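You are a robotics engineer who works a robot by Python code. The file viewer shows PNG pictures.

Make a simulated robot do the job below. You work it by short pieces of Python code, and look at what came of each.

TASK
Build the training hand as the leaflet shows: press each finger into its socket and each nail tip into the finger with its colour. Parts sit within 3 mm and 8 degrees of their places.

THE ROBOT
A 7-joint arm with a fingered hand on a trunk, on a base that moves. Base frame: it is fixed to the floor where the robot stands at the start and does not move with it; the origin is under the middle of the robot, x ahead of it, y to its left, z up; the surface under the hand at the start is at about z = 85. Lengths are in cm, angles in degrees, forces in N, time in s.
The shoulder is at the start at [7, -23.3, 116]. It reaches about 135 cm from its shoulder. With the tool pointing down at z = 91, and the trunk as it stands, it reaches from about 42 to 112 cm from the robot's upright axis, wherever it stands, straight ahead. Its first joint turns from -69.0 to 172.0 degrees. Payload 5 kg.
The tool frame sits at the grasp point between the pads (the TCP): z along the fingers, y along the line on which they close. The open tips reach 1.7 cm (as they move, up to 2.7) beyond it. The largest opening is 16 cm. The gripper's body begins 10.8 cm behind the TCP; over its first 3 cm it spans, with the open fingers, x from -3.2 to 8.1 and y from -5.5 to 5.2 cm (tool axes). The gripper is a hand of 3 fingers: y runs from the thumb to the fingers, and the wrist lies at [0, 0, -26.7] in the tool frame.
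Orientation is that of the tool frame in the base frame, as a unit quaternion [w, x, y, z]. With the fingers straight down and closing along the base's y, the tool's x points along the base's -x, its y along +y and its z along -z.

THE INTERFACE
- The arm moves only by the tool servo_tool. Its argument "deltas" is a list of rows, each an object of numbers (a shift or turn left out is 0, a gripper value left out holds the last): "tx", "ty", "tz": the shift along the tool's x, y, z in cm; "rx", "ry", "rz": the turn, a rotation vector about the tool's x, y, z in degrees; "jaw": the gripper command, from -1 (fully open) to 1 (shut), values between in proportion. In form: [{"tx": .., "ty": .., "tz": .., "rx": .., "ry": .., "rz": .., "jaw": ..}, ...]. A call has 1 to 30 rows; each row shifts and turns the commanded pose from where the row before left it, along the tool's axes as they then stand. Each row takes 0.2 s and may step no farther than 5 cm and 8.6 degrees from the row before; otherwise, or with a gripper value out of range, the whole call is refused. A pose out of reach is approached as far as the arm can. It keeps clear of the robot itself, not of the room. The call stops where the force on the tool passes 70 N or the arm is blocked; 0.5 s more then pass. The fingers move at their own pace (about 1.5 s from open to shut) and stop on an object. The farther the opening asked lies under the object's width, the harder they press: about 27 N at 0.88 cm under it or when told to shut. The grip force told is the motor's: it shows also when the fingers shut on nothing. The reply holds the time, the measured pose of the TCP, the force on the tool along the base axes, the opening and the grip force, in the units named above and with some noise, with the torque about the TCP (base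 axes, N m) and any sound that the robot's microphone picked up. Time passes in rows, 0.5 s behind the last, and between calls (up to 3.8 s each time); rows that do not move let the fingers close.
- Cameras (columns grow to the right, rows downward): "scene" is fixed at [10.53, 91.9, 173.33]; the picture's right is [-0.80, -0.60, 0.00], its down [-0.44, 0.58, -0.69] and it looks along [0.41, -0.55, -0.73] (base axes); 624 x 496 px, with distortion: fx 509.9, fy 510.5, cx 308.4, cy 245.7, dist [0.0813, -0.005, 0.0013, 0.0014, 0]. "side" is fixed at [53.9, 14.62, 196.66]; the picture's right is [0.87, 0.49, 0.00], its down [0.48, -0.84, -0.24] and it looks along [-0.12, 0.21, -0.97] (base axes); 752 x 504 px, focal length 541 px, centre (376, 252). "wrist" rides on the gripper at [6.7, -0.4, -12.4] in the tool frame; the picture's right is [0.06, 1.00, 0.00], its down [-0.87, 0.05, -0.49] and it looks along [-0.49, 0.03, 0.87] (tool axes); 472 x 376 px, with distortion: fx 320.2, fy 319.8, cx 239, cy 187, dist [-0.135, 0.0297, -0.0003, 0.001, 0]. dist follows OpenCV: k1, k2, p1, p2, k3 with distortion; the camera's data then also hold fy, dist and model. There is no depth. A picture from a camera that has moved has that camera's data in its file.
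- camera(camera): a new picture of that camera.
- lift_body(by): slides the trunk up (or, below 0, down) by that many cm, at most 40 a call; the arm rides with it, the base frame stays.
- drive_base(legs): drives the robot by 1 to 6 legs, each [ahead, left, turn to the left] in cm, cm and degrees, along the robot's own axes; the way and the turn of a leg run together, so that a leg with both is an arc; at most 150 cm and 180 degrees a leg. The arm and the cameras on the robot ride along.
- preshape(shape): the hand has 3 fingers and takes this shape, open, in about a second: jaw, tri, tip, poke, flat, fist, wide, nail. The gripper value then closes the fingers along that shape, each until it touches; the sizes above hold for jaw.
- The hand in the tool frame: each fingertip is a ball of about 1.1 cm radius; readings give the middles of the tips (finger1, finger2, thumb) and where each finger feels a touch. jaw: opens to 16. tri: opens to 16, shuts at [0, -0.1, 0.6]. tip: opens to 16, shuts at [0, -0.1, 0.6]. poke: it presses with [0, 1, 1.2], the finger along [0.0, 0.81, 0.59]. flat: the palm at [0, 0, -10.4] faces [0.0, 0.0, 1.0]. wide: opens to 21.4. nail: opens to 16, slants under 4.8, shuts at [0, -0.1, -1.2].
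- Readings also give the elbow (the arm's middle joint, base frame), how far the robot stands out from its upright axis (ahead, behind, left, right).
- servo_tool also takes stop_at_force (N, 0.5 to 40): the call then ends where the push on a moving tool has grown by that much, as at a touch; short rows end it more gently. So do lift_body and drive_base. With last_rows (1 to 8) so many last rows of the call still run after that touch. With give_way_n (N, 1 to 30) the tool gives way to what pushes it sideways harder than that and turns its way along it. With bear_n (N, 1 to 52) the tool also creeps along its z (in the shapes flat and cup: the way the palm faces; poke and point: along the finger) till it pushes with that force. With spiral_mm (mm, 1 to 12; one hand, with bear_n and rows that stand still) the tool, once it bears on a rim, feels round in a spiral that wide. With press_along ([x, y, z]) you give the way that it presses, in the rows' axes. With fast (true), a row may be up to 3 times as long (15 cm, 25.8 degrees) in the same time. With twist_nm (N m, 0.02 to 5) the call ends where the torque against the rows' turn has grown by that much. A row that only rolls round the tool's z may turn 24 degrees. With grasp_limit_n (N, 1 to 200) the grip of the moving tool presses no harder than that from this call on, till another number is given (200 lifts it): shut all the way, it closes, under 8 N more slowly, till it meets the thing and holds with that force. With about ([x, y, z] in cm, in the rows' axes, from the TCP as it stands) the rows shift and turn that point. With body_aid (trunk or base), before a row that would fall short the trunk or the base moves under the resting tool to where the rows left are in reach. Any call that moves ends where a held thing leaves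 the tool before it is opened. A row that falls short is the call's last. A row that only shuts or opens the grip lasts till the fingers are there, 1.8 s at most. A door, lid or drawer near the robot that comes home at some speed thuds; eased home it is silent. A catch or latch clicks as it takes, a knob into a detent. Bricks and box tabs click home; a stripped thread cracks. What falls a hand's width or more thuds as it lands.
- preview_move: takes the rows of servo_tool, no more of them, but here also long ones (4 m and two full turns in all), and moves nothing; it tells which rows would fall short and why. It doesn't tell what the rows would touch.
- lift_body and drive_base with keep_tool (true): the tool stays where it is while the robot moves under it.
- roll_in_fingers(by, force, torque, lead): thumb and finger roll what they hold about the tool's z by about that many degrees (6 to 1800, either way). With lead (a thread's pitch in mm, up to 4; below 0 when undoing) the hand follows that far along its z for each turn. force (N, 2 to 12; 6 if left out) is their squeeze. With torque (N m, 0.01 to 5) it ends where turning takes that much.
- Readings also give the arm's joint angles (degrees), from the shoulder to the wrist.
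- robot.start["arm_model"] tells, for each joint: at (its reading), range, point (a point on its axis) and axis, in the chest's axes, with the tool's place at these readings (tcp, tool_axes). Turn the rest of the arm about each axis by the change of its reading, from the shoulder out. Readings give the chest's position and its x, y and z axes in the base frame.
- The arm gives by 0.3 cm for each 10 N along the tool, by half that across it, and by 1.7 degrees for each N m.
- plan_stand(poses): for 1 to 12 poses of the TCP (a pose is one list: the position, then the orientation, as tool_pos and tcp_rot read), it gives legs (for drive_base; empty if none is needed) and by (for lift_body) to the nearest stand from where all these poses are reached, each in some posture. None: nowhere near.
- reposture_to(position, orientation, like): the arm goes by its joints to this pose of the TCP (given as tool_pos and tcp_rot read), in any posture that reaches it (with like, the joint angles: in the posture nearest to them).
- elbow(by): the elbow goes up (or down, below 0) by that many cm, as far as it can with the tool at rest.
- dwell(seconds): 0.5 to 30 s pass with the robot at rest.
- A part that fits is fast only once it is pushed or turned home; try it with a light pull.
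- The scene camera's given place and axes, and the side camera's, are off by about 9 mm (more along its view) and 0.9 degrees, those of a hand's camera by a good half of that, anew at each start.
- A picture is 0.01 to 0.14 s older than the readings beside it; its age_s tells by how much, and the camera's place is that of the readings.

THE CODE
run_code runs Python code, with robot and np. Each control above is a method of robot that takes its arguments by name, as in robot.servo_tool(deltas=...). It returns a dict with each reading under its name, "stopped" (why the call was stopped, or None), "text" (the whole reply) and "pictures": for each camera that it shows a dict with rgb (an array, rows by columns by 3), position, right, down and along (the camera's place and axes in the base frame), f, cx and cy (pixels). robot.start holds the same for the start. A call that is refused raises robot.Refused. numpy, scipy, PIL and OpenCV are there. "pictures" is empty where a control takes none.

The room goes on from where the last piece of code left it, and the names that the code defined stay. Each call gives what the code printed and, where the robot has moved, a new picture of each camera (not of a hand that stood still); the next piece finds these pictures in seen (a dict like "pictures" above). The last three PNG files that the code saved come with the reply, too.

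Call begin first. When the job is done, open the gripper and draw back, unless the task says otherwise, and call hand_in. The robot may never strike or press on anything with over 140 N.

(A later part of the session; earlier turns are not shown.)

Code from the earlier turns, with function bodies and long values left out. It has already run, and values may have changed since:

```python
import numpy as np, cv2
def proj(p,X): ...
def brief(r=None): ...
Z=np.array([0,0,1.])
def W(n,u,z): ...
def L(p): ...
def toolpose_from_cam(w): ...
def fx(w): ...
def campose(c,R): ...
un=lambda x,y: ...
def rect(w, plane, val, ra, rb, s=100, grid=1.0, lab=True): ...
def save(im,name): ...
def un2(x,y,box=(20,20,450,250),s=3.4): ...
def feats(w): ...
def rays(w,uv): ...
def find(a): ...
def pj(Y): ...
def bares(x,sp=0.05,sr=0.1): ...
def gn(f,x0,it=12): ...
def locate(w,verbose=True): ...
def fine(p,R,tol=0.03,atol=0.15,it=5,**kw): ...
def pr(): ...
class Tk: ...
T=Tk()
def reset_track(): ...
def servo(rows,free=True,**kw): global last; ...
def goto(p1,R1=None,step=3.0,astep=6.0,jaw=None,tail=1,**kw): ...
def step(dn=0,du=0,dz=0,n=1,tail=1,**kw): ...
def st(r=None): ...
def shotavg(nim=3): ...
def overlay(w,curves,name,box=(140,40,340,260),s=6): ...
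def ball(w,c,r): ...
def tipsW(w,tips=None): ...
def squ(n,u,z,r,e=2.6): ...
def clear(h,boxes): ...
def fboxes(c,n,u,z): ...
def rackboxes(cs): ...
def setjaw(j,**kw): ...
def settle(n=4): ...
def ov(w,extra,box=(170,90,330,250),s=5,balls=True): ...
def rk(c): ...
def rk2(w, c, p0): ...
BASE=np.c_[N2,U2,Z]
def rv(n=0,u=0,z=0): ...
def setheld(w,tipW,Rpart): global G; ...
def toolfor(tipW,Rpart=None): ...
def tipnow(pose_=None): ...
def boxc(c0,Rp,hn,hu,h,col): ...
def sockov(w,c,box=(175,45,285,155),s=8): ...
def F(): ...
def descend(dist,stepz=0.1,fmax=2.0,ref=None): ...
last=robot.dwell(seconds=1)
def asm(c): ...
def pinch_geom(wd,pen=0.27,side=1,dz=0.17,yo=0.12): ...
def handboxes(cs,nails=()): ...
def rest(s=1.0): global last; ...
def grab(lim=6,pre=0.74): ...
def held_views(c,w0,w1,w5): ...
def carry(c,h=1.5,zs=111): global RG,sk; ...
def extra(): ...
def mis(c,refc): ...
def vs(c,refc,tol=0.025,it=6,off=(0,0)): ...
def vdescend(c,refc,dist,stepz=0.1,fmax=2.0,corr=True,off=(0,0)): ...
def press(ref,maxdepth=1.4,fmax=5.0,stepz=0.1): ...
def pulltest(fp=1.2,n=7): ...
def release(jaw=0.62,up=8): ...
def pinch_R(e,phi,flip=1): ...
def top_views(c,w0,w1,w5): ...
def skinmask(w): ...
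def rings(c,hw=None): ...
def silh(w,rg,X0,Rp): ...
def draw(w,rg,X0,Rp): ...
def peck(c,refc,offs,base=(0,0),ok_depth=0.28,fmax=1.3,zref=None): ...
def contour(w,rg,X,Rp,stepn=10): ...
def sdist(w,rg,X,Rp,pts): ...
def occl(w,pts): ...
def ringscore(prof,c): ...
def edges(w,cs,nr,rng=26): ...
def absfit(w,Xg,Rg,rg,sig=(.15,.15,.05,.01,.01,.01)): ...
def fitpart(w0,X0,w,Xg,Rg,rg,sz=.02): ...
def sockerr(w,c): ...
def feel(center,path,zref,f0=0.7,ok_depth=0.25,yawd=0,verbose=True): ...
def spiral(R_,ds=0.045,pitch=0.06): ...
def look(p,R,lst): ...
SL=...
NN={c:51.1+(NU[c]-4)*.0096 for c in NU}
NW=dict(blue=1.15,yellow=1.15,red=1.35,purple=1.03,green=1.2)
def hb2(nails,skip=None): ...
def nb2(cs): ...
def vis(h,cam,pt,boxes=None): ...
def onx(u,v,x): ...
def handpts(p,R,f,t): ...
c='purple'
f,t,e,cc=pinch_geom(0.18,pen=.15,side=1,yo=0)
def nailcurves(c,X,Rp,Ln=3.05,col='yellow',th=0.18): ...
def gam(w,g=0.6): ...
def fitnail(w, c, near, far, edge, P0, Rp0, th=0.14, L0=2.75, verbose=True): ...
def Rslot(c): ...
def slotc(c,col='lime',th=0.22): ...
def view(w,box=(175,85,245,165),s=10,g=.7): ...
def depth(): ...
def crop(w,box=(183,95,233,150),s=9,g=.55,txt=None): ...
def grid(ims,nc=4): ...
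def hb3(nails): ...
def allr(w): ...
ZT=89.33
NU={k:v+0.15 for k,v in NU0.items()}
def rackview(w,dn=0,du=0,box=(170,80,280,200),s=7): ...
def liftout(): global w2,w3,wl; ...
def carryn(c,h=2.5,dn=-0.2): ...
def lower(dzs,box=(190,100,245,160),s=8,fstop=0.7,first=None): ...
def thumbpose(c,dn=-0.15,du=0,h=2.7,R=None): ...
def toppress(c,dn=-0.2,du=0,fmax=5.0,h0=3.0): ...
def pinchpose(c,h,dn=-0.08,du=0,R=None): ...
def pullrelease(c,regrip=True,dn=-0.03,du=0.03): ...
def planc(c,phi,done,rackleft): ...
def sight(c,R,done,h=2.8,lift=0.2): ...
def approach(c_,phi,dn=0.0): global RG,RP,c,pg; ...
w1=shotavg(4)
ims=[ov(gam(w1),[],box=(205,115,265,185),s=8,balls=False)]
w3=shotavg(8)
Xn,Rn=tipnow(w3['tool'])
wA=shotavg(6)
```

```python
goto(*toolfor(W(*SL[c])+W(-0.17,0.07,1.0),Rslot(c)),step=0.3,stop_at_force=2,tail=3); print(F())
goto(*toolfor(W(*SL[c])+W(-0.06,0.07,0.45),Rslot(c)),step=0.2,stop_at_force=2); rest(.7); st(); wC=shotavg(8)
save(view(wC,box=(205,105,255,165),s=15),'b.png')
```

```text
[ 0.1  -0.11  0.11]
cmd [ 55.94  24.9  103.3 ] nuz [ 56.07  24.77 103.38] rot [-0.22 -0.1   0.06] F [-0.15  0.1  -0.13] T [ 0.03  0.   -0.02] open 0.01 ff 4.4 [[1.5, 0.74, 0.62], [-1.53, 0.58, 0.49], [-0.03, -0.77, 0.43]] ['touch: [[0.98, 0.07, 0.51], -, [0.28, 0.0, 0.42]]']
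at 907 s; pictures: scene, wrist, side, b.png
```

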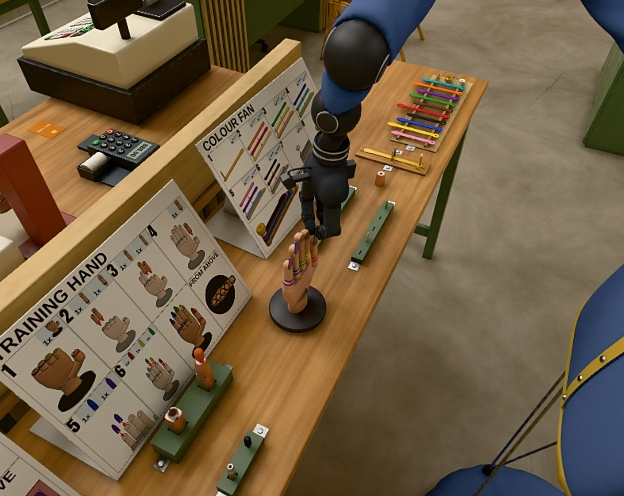

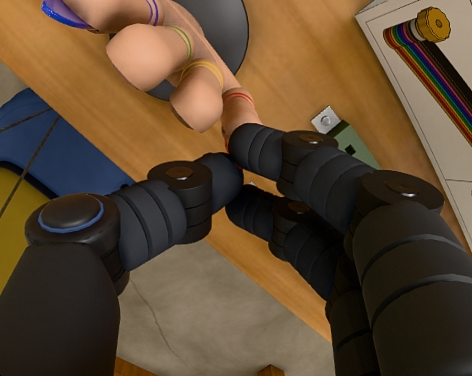

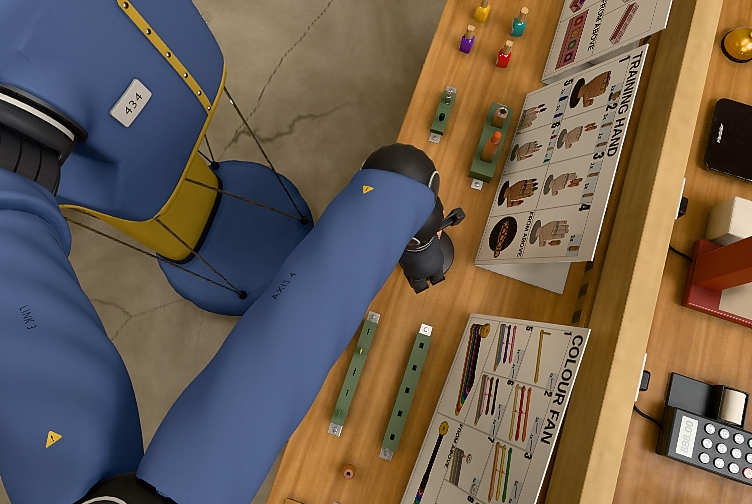

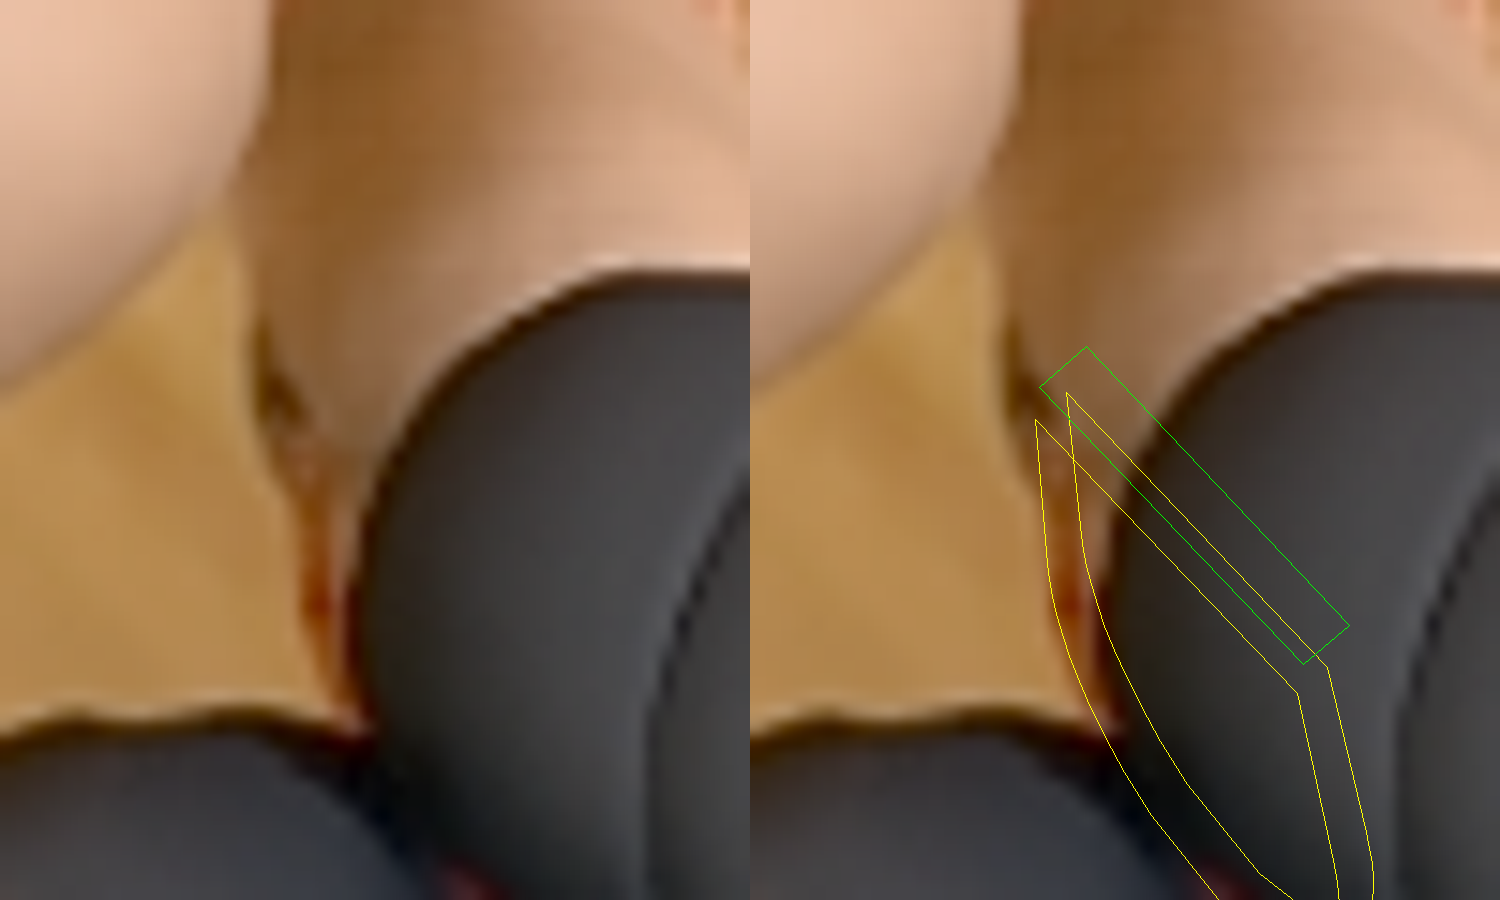

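```python
step(dn=-0.04,tail=2,free=False)
w=lower((0.17,0.12,0.1,0.08,0.08,0.08,0.08),box=(208,115,248,160),s=11,first=wC)
```

```text
-0.29 [ 0.15 -0.05  0.06] ['touch: [[0.92, 0.11, 0.49], -, [0.32, 0.01, 0.55]]'] []
-0.17 [-0.02  0.23 -0.05] ['touch: [[0.91, 0.02, 0.49], -, [0.31, 0.07, 0.47]]'] []
-0.07 [-0.27  0.11  0.01] ['touch: [[0.94, 0.12, 0.51], -, [0.36, -0.05, 0.52]]'] []
0.01 [-0.3  -0.05 -0.14] ['touch: [[0.9, 0.05, 0.47], -, [0.41, 0.04, 0.54]]'] []
0.09 [-0.09  0.12 -0.06] ['touch: [[0.84, 0.1, 0.5], -, [0.34, 0.04, 0.49]]'] []
0.17 [-0.01 -0.12  0.04] ['touch: [[0.87, 0.02, 0.52], -, [0.31, 0.02, 0.45]]'] []
0.25 [-0.01  0.04  0.56] ['touch: [[1.13, 0.07, 0.93], -, [0.23, -0.12, 0.57]]'] []
at 915 s; pictures: scene, wrist, side, a.png
```

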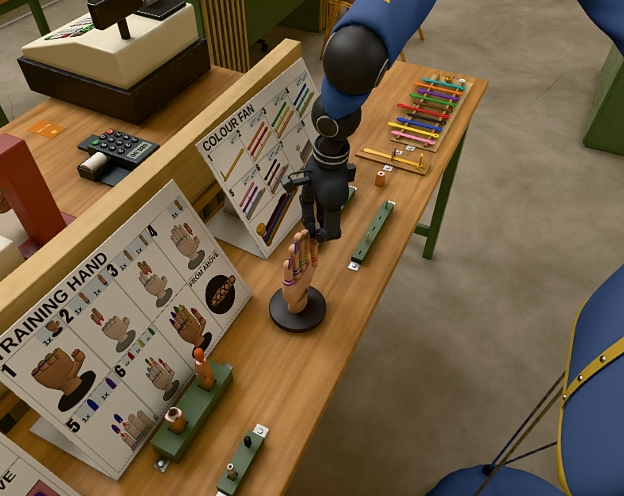

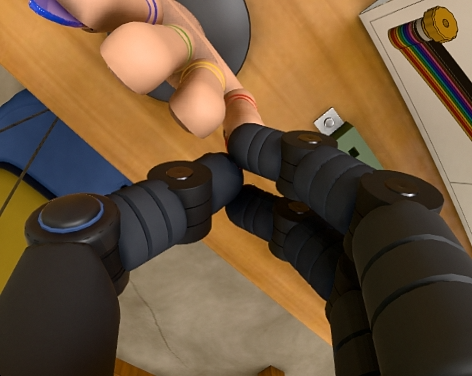

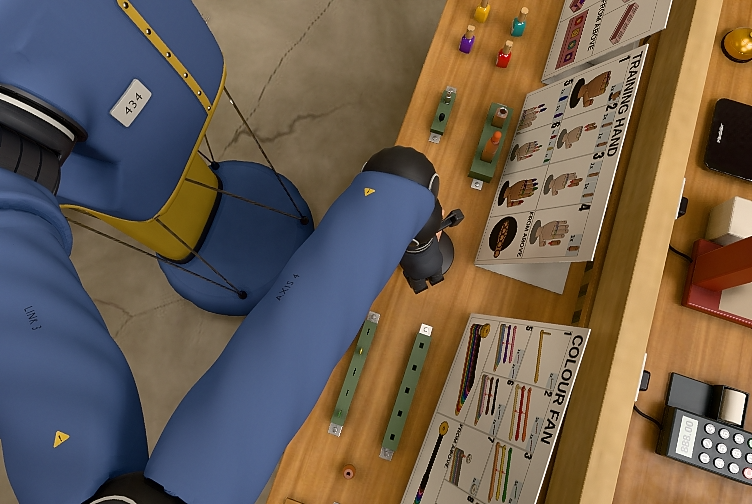

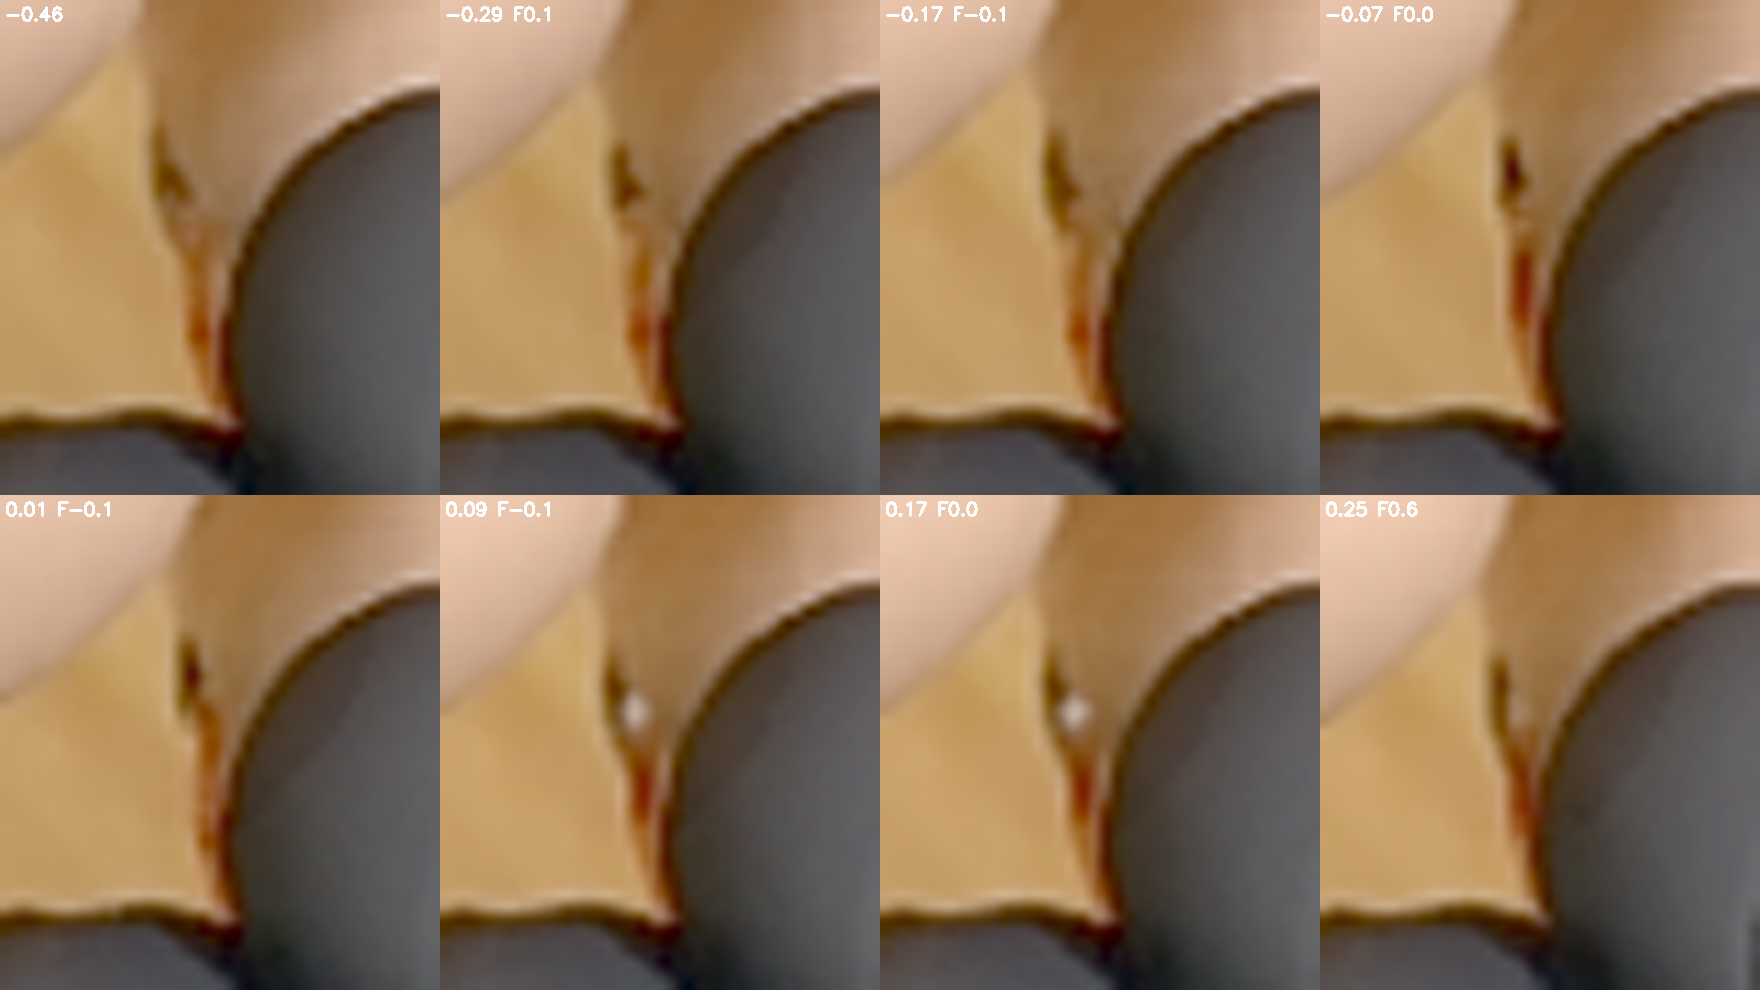

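```python
ims=[crop(w,box=(208,115,253,175),s=10,txt='start')]
for dn in (-0.15,-0.15,0.3):
    step(dn=dn,n=2,tail=5,free=False); print(F(),[l for l in last['text'].split('\n') if l.startswith('touch')],extra()); ims.append(crop(shotavg(8),box=(208,115,253,175),s=10,txt='%.2f'%dn))
save(grid(ims),'a.png'); st()
```

```text
[-0.01  0.14  0.1 ] ['touch: [[0.93, 0.1, 0.67], -, [0.26, 0.04, 0.32]]'] []
[0.22 0.07 0.27] ['touch: [[0.88, 0.14, 0.66], -, [0.27, 0.01, 0.42]]'] []
[ 0.17  0.07 -0.31] ['touch: [[0.88, 0.03, 0.55], -, [0.22, -0.01, 0.47]]'] []
cmd [ 55.9   24.9  102.59] nuz [ 55.79  24.88 102.66] rot [-0.22 -0.1   0.06] F [ 0.17  0.07 -0.31] T [-0.02 -0.03 -0.02] open 0.01 ff 4.1 [[1.54, 0.76, 0.64], [-1.53, 0.58, 0.49], [-0.03, -0.77, 0.43]] ['touch: [[0.88, 0.03, 0.55], -, [0.22, -0.01, 0.47]]']
at 920 s; pictures: scene, wrist, side, a.png
```

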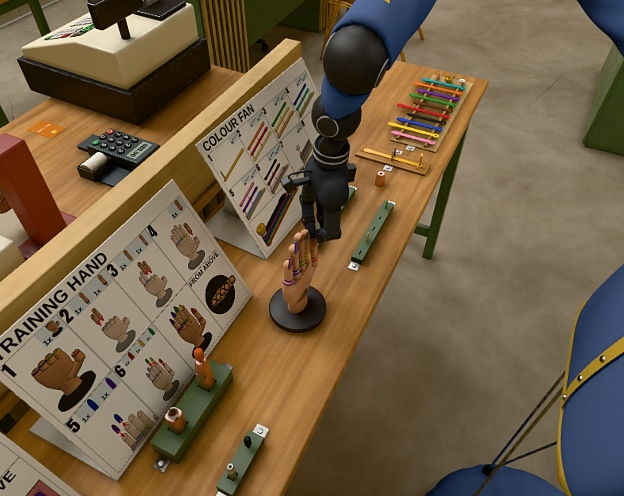

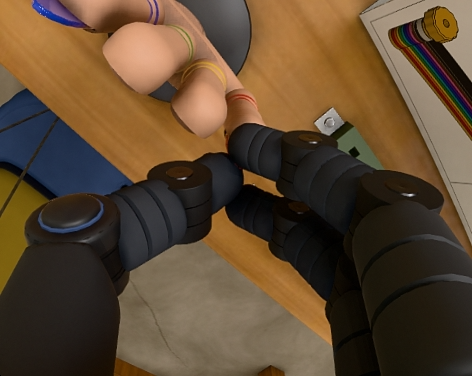

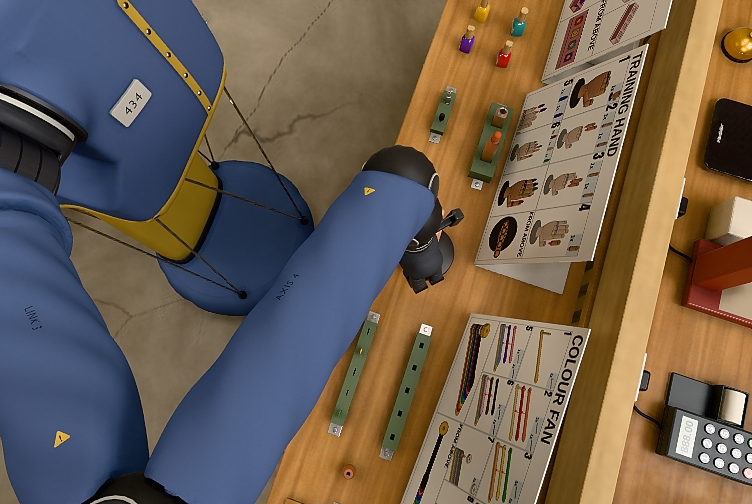

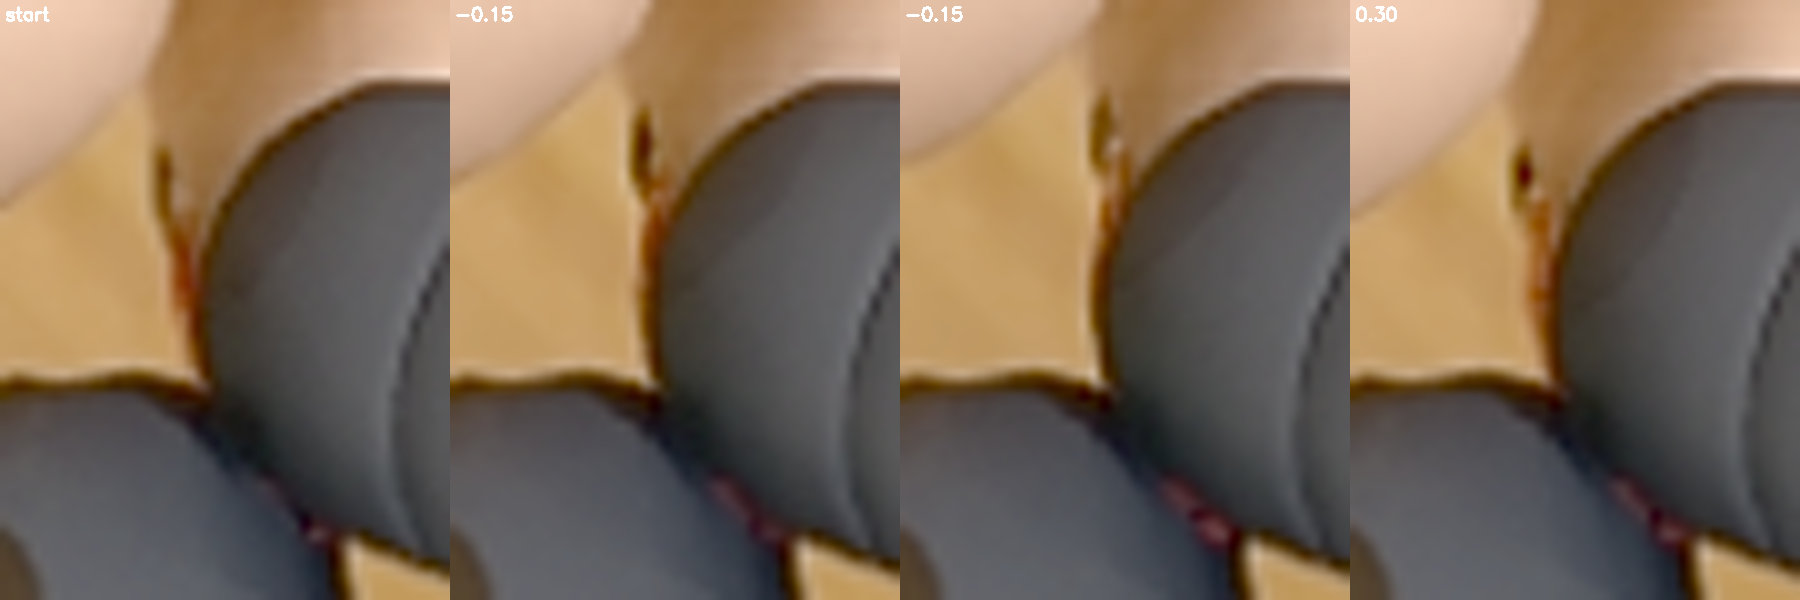

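```python
w=lower([0.05]*7,box=(208,115,253,175),s=9,fstop=2.8); st()
```

```text
0.30 [-0.32  0.16  0.3 ] ['touch: [[1.02, 0.12, 0.76], -, [0.26, -0.13, 0.55]]'] []
0.35 [ 0.41 -0.24  0.77] ['touch: [[1.01, 0.18, 0.78], -, [0.33, 0.02, 0.51]]'] []
0.40 [-0.63 -0.22  2.93] ['touch: [[1.3, 0.21, 1.18], -, [0.4, -0.2, 0.47]]'] []
cmd [ 55.9   24.9  102.44] nuz [ 56.1   24.78 102.65] rot [-0.22 -0.1   0.06] F [-0.63 -0.22  2.93] T [-0.05 -0.03  0.03] open 0.01 ff 4.3 [[1.48, 0.63, 0.5], [-1.53, 0.58, 0.49], [-0.03, -0.77, 0.43]] ['touch: [[1.3, 0.21, 1.18], -, [0.4, -0.2, 0.47]]']
at 923 s; pictures: scene, wrist, side, a.png
```

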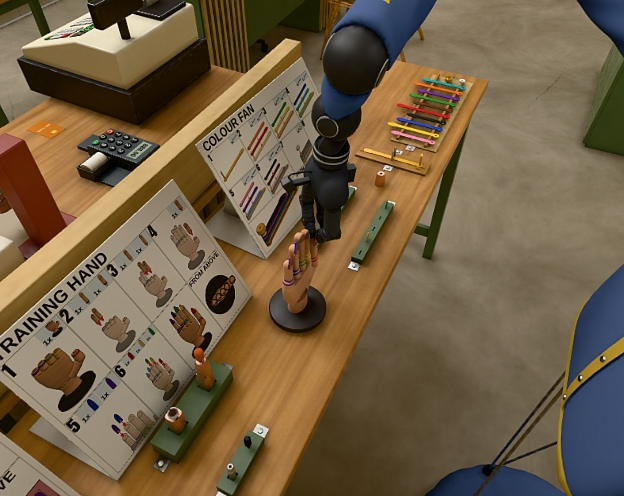

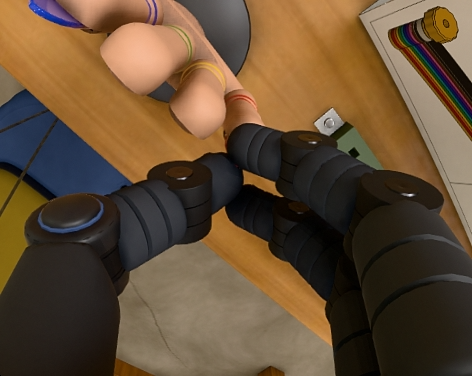

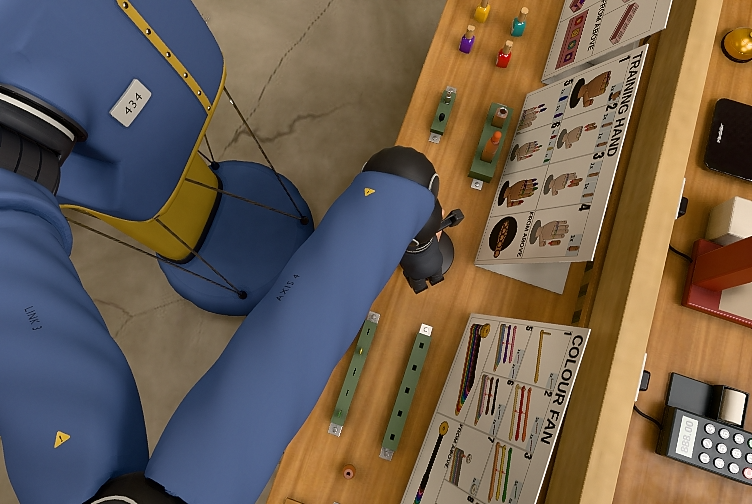

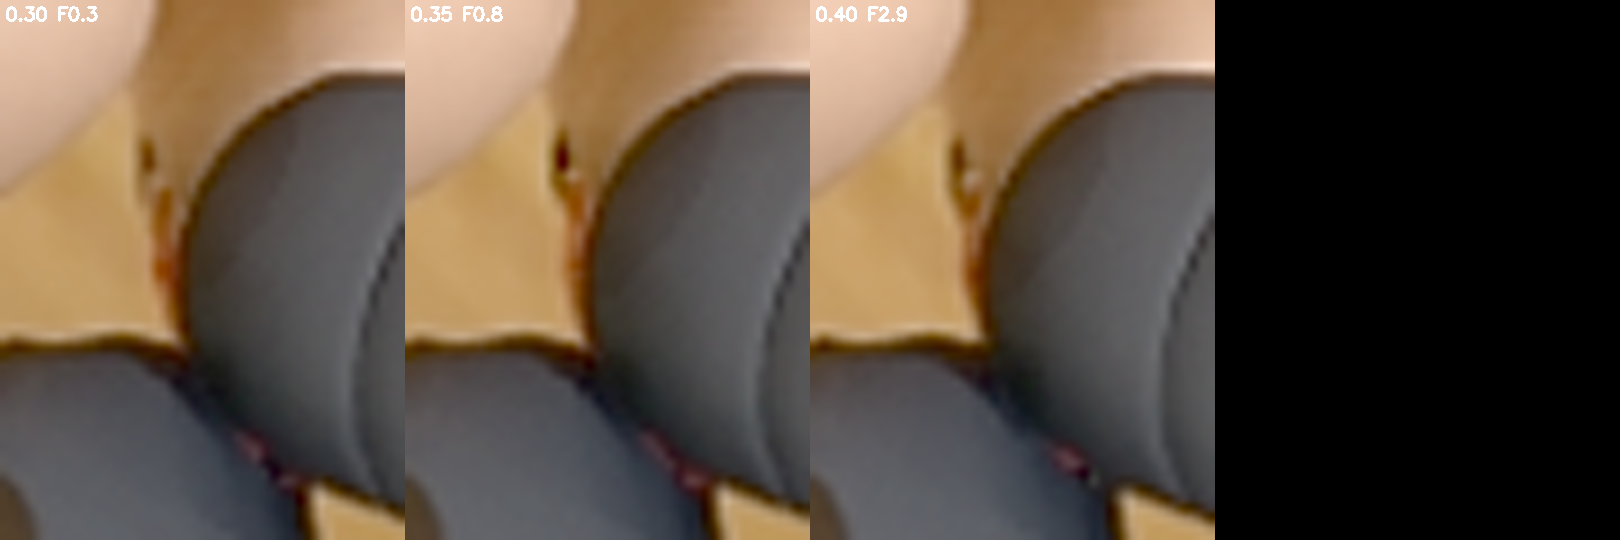

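```python
step(dz=0.08,tail=3,free=False); print(F())
servo([{'jaw':0.93},{},{},{}],free=False); print(F(),extra()); wr=shotavg(4)
step(dz=0.2,tail=3); rest(.6); wr2=shotavg(6); st()
S=W(*SL[c])
def pv(w,box=(205,115,265,190),s=10):
    p_,R_=w['tool']; P0=p_+R_@cc
    return ov(gam(w,.55),nailcurves(c,P0-2.62*Z,Rslot(c),Ln=2.74,th=0.14),box=box,s=s,balls=True)
save(np.hstack([crop(wr,box=(205,115,265,190),s=10),crop(wr2,box=(205,115,265,190),s=10),pv(wr2)]),'b.png'); print(L(T.p+T.R@cc)-SL[c])
```

```text
[-0.21  0.18  1.72]
[-0.43  0.62  2.19] []
cmd [ 55.91  24.88 102.73] nuz [ 55.95  24.78 102.82] rot [-0.33 -0.13  0.06] F [-0.11  0.02 -0.25] T [ 0.01 -0.    0.04] open 0.65 ff 0.0 [[1.49, 1.32, 0.55], [-1.51, 1.29, 0.65], [-0.03, -1.55, 0.46]] []
[-0.09  0.04  2.72]
at 928 s; pictures: scene, wrist, side, b.png
```

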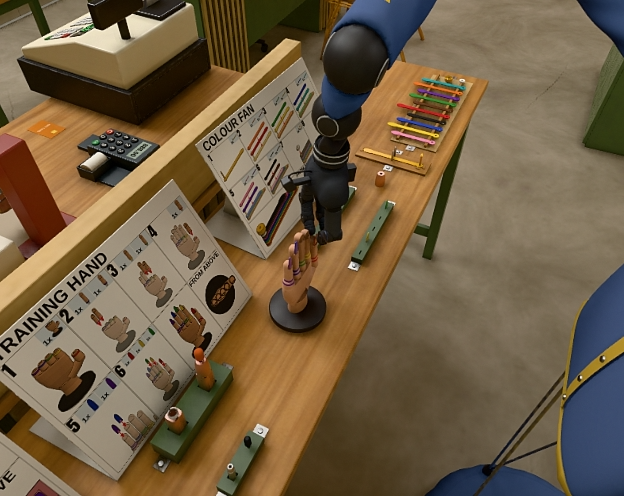

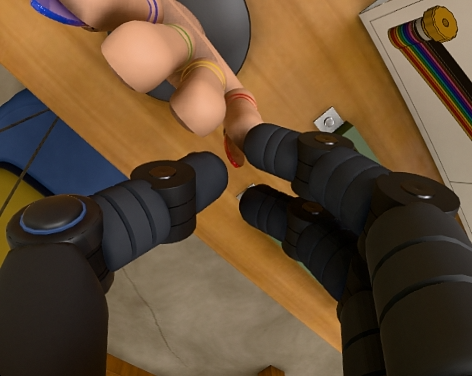

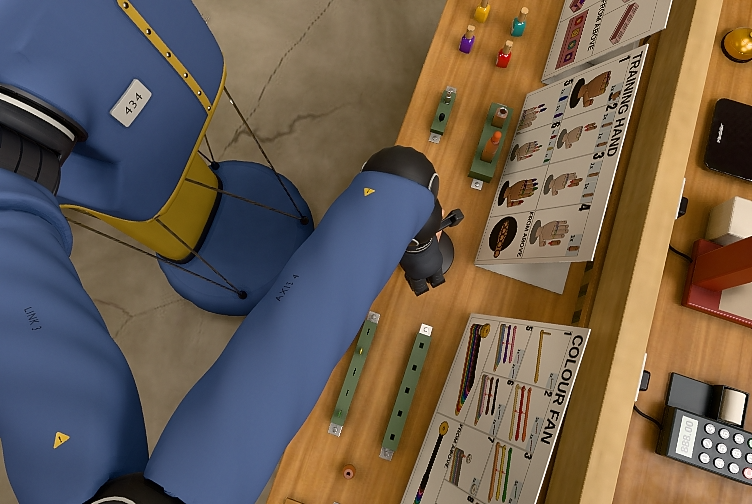

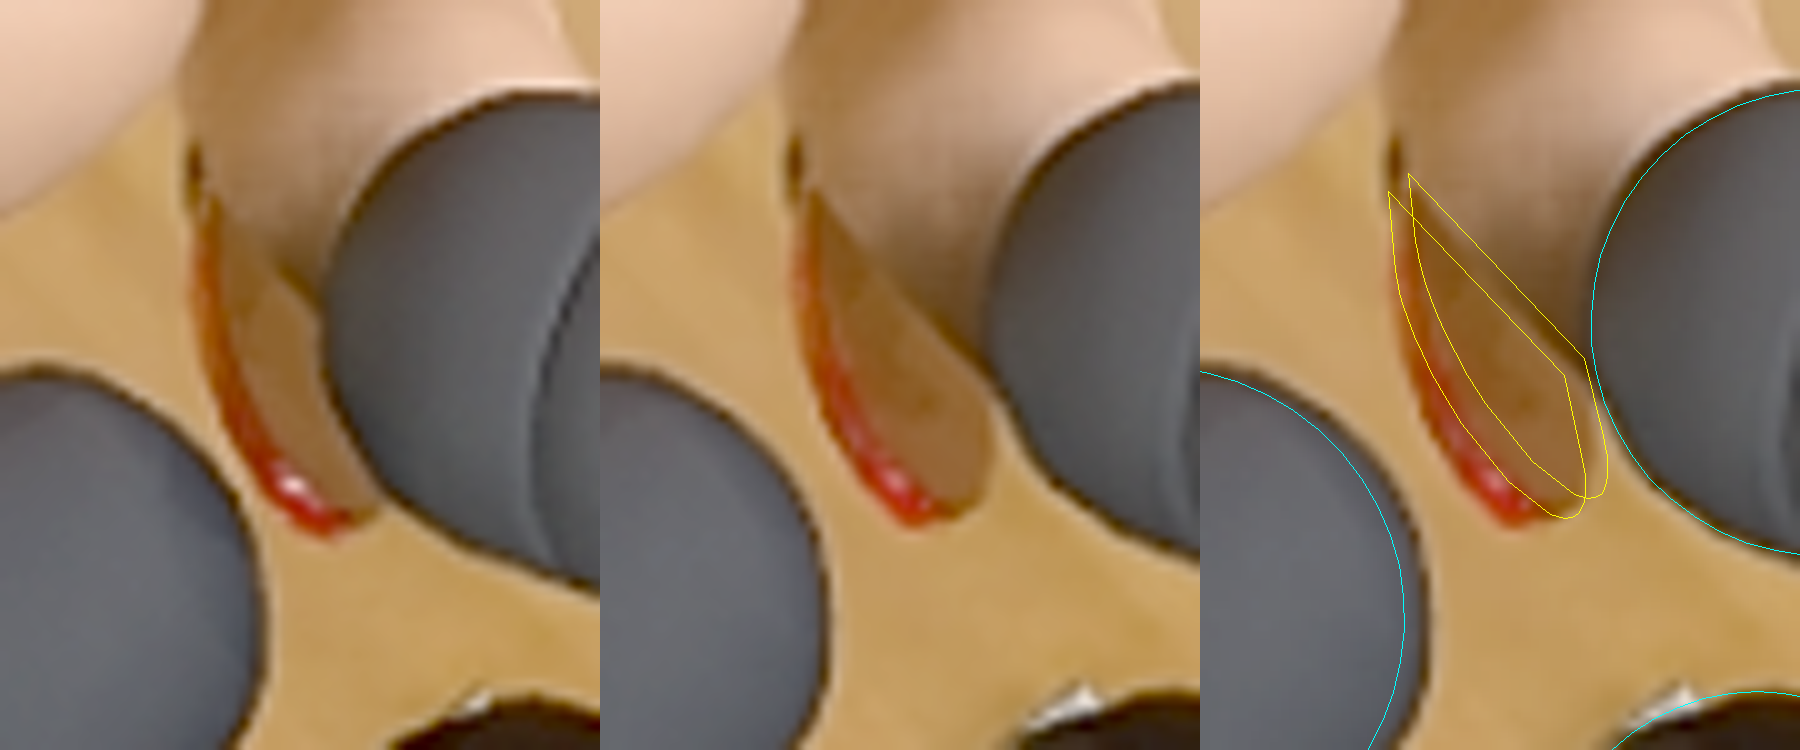

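```python
def tippress(box,fstop=4.5,n=8):
    sn=False; ims=[]
    for g in (4,9):
        servo([{'jaw':1},{},{},{}],grasp_limit_n=g,free=False); x_=extra(); f_=F(); rest(.5); x_+=extra(); print(g,f_,F(),x_,[l for l in last['text'].split('\n') if l.startswith('touch')])
        ims.append(crop(shotavg(4),box=box,s=8,txt='%d N'%g)); sn=sn or any('snap' in l for l in x_)
        if sn: break
    k=0
    while not sn and k<n:
        k+=1; step(dz=-0.045,tail=4,free=False); f_=F(); x_=extra(); h=(T.p+T.R@cc)[2]-SL[c][2]
        print('h %.2f'%h,f_,[l for l in last['text'].split('\n') if l.startswith('touch')],x_); sn=any('snap' in l for l in x_)
        ims.append(crop(shotavg(3),box=box,s=8,txt='%.2f F%.1f'%(h,f_[2])))
        if f_[2]>fstop: break
    save(grid(ims),'b.png'); return sn
print(tippress((208,115,263,185))); st()
```

```text
4 [ 1.3  -1.01  1.06] [ 1.8  -2.09  0.94] [] ['touch: [[1.29, 0.92, 1.89], -, -]']
9 [ 1.8  -2.12  1.08] [ 2.25 -1.95  1.05] [] ['touch: [[1.35, 1.11, 1.86], -, -]']
h 2.68 [ 1.96 -1.79  0.89] ['touch: [[1.3, 0.99, 1.88], -, -]'] []
h 2.63 [ 1.13 -3.63  3.16] ['touch: [[1.29, 0.87, 1.89], -, -]'] []
h 2.59 [ 1.2  -3.68  2.97] ['touch: [[1.26, 0.95, 1.88], -, -]'] []
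h 2.54 [ 1.02 -3.85  3.2 ] ['touch: [[1.28, 0.89, 1.84], -, -]'] []
h 2.50 [ 0.67 -3.94  3.36] ['touch: [[1.3, 0.96, 1.79], -, -]'] []
h 2.45 [ 2.73 -3.79  6.68] ['touch: [[1.34, 0.89, 1.87], -, -]'] []
False
cmd [ 55.91  24.88 102.46] nuz [ 56.01  24.8  102.53] rot [-0.33 -0.49 -0.2 ] F [ 2.73 -3.79  6.68] T [-0.02 -0.15 -0.07] open 0.02 ff 5.1 [[1.48, 1.16, 0.63], [-1.46, 0.69, 0.52], [-0.08, -0.82, 0.29]] ['touch: [[1.34, 0.89, 1.87], -, -]']
at 938 s; pictures: scene, wrist, side, b.png
```

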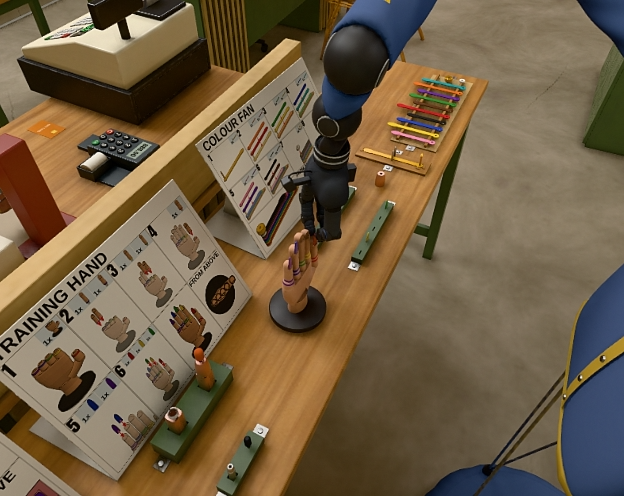

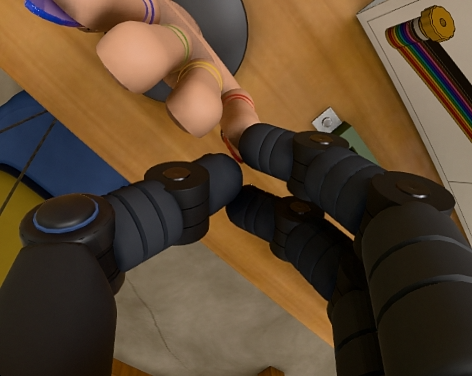

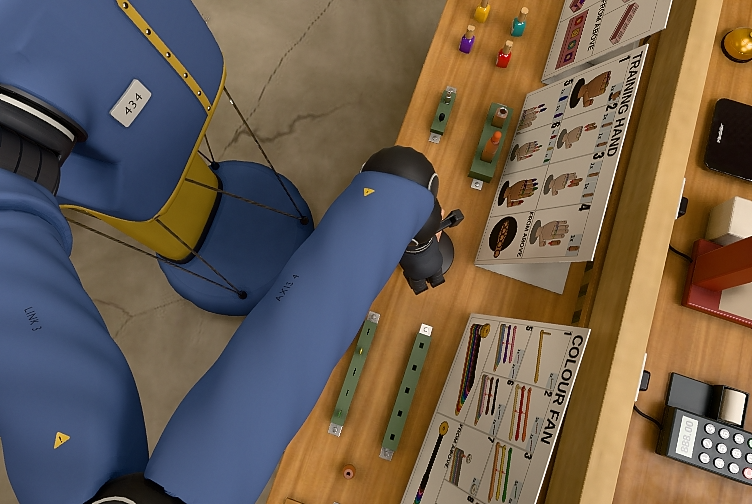

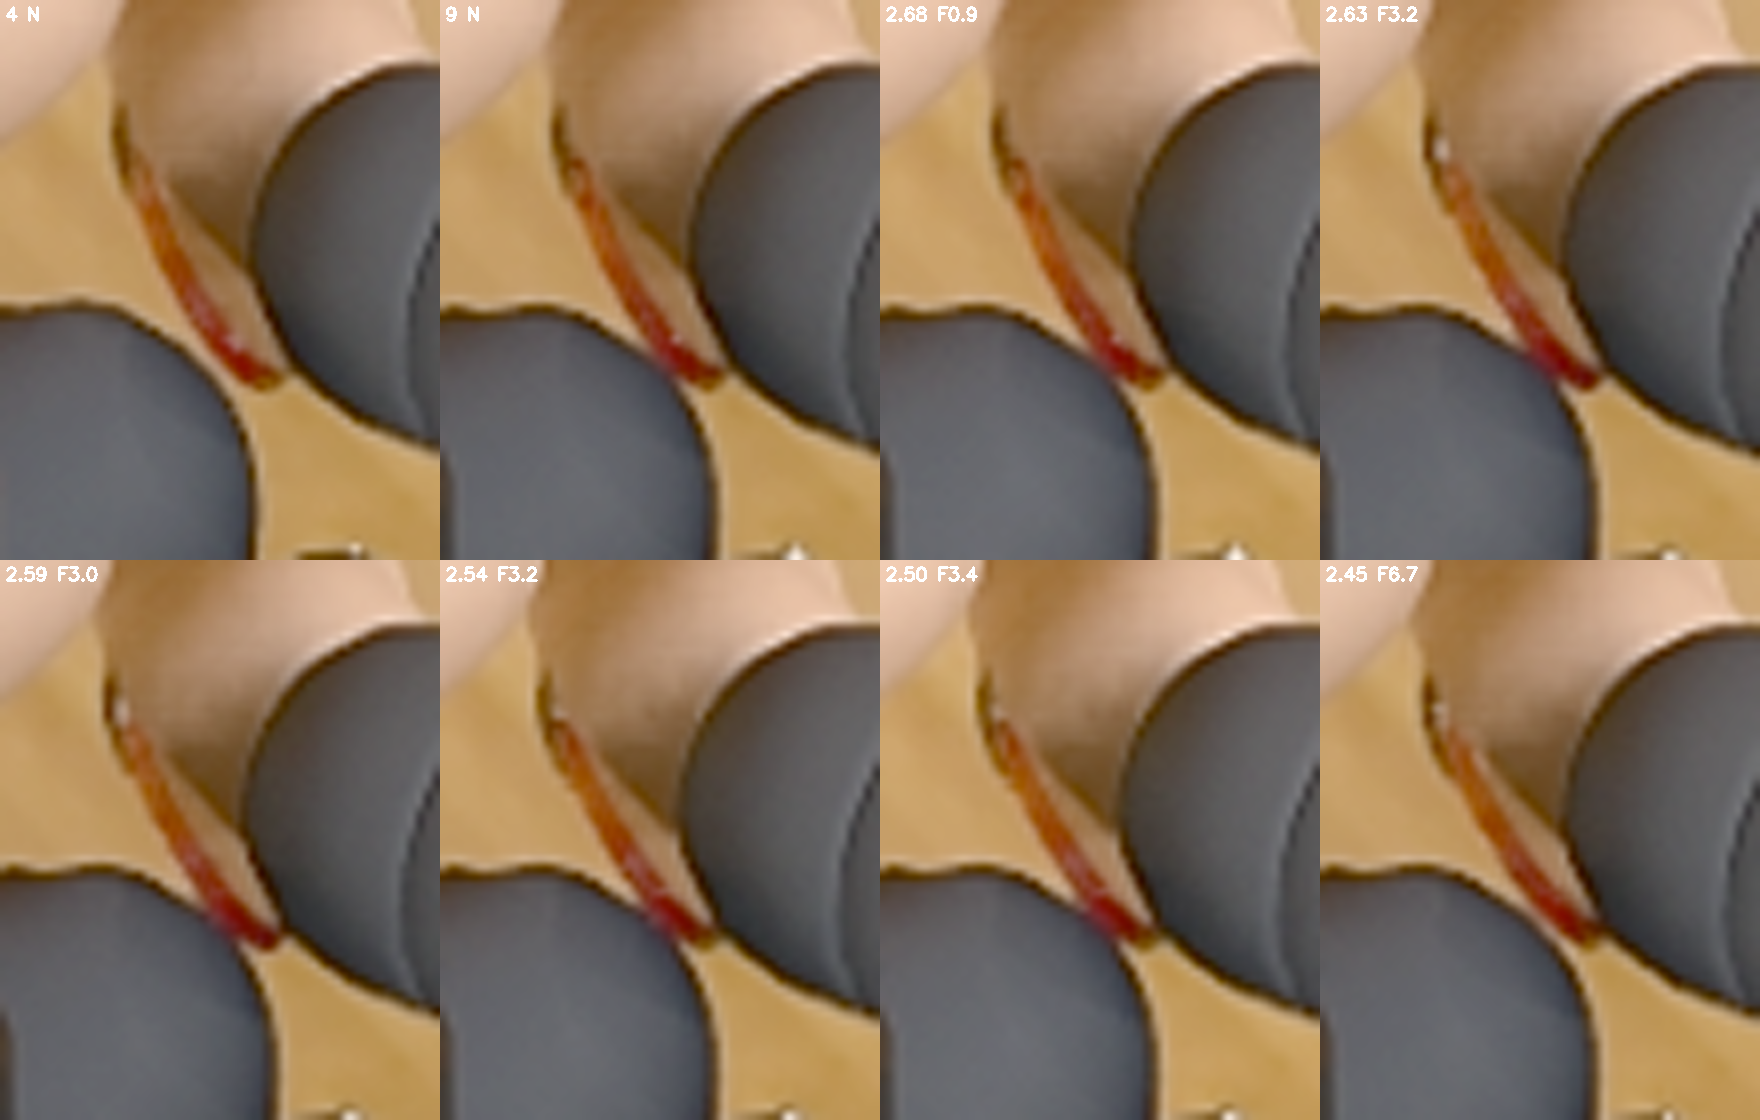

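```python
servo([{'jaw':0.93,'tz':-0.15},{'tz':-0.15},{'tz':-0.15},{},{},{}],grasp_limit_n=4,free=False); print(F(),extra())
rest(.6); wr3=shotavg(6); st(); print(L(T.p+T.R@cc)-SL[c])
save(np.hstack([crop(wr2,box=(205,115,265,190),s=10),pv(wr3)]),'b.png')
save(np.hstack([crop(x,box=(90,0,280,170),s=4) for x in (wr2,wr3)]),'a.png')
```

```text
[ 0.14  0.14 -0.02] []
cmd [ 55.88  24.88 102.91] nuz [ 55.9   24.82 102.93] rot [-0.29 -0.24  0.06] F [0.26 0.18 0.26] T [-0.   -0.01  0.01] open 0.55 ff 0.0 [[1.5, 1.19, 0.6], [-1.56, 1.32, 0.62], [0.09, -1.48, 0.59]] []
[-0.12  0.04  2.9 ]
at 940 s; pictures: scene, wrist, side, b.png, a.png
```

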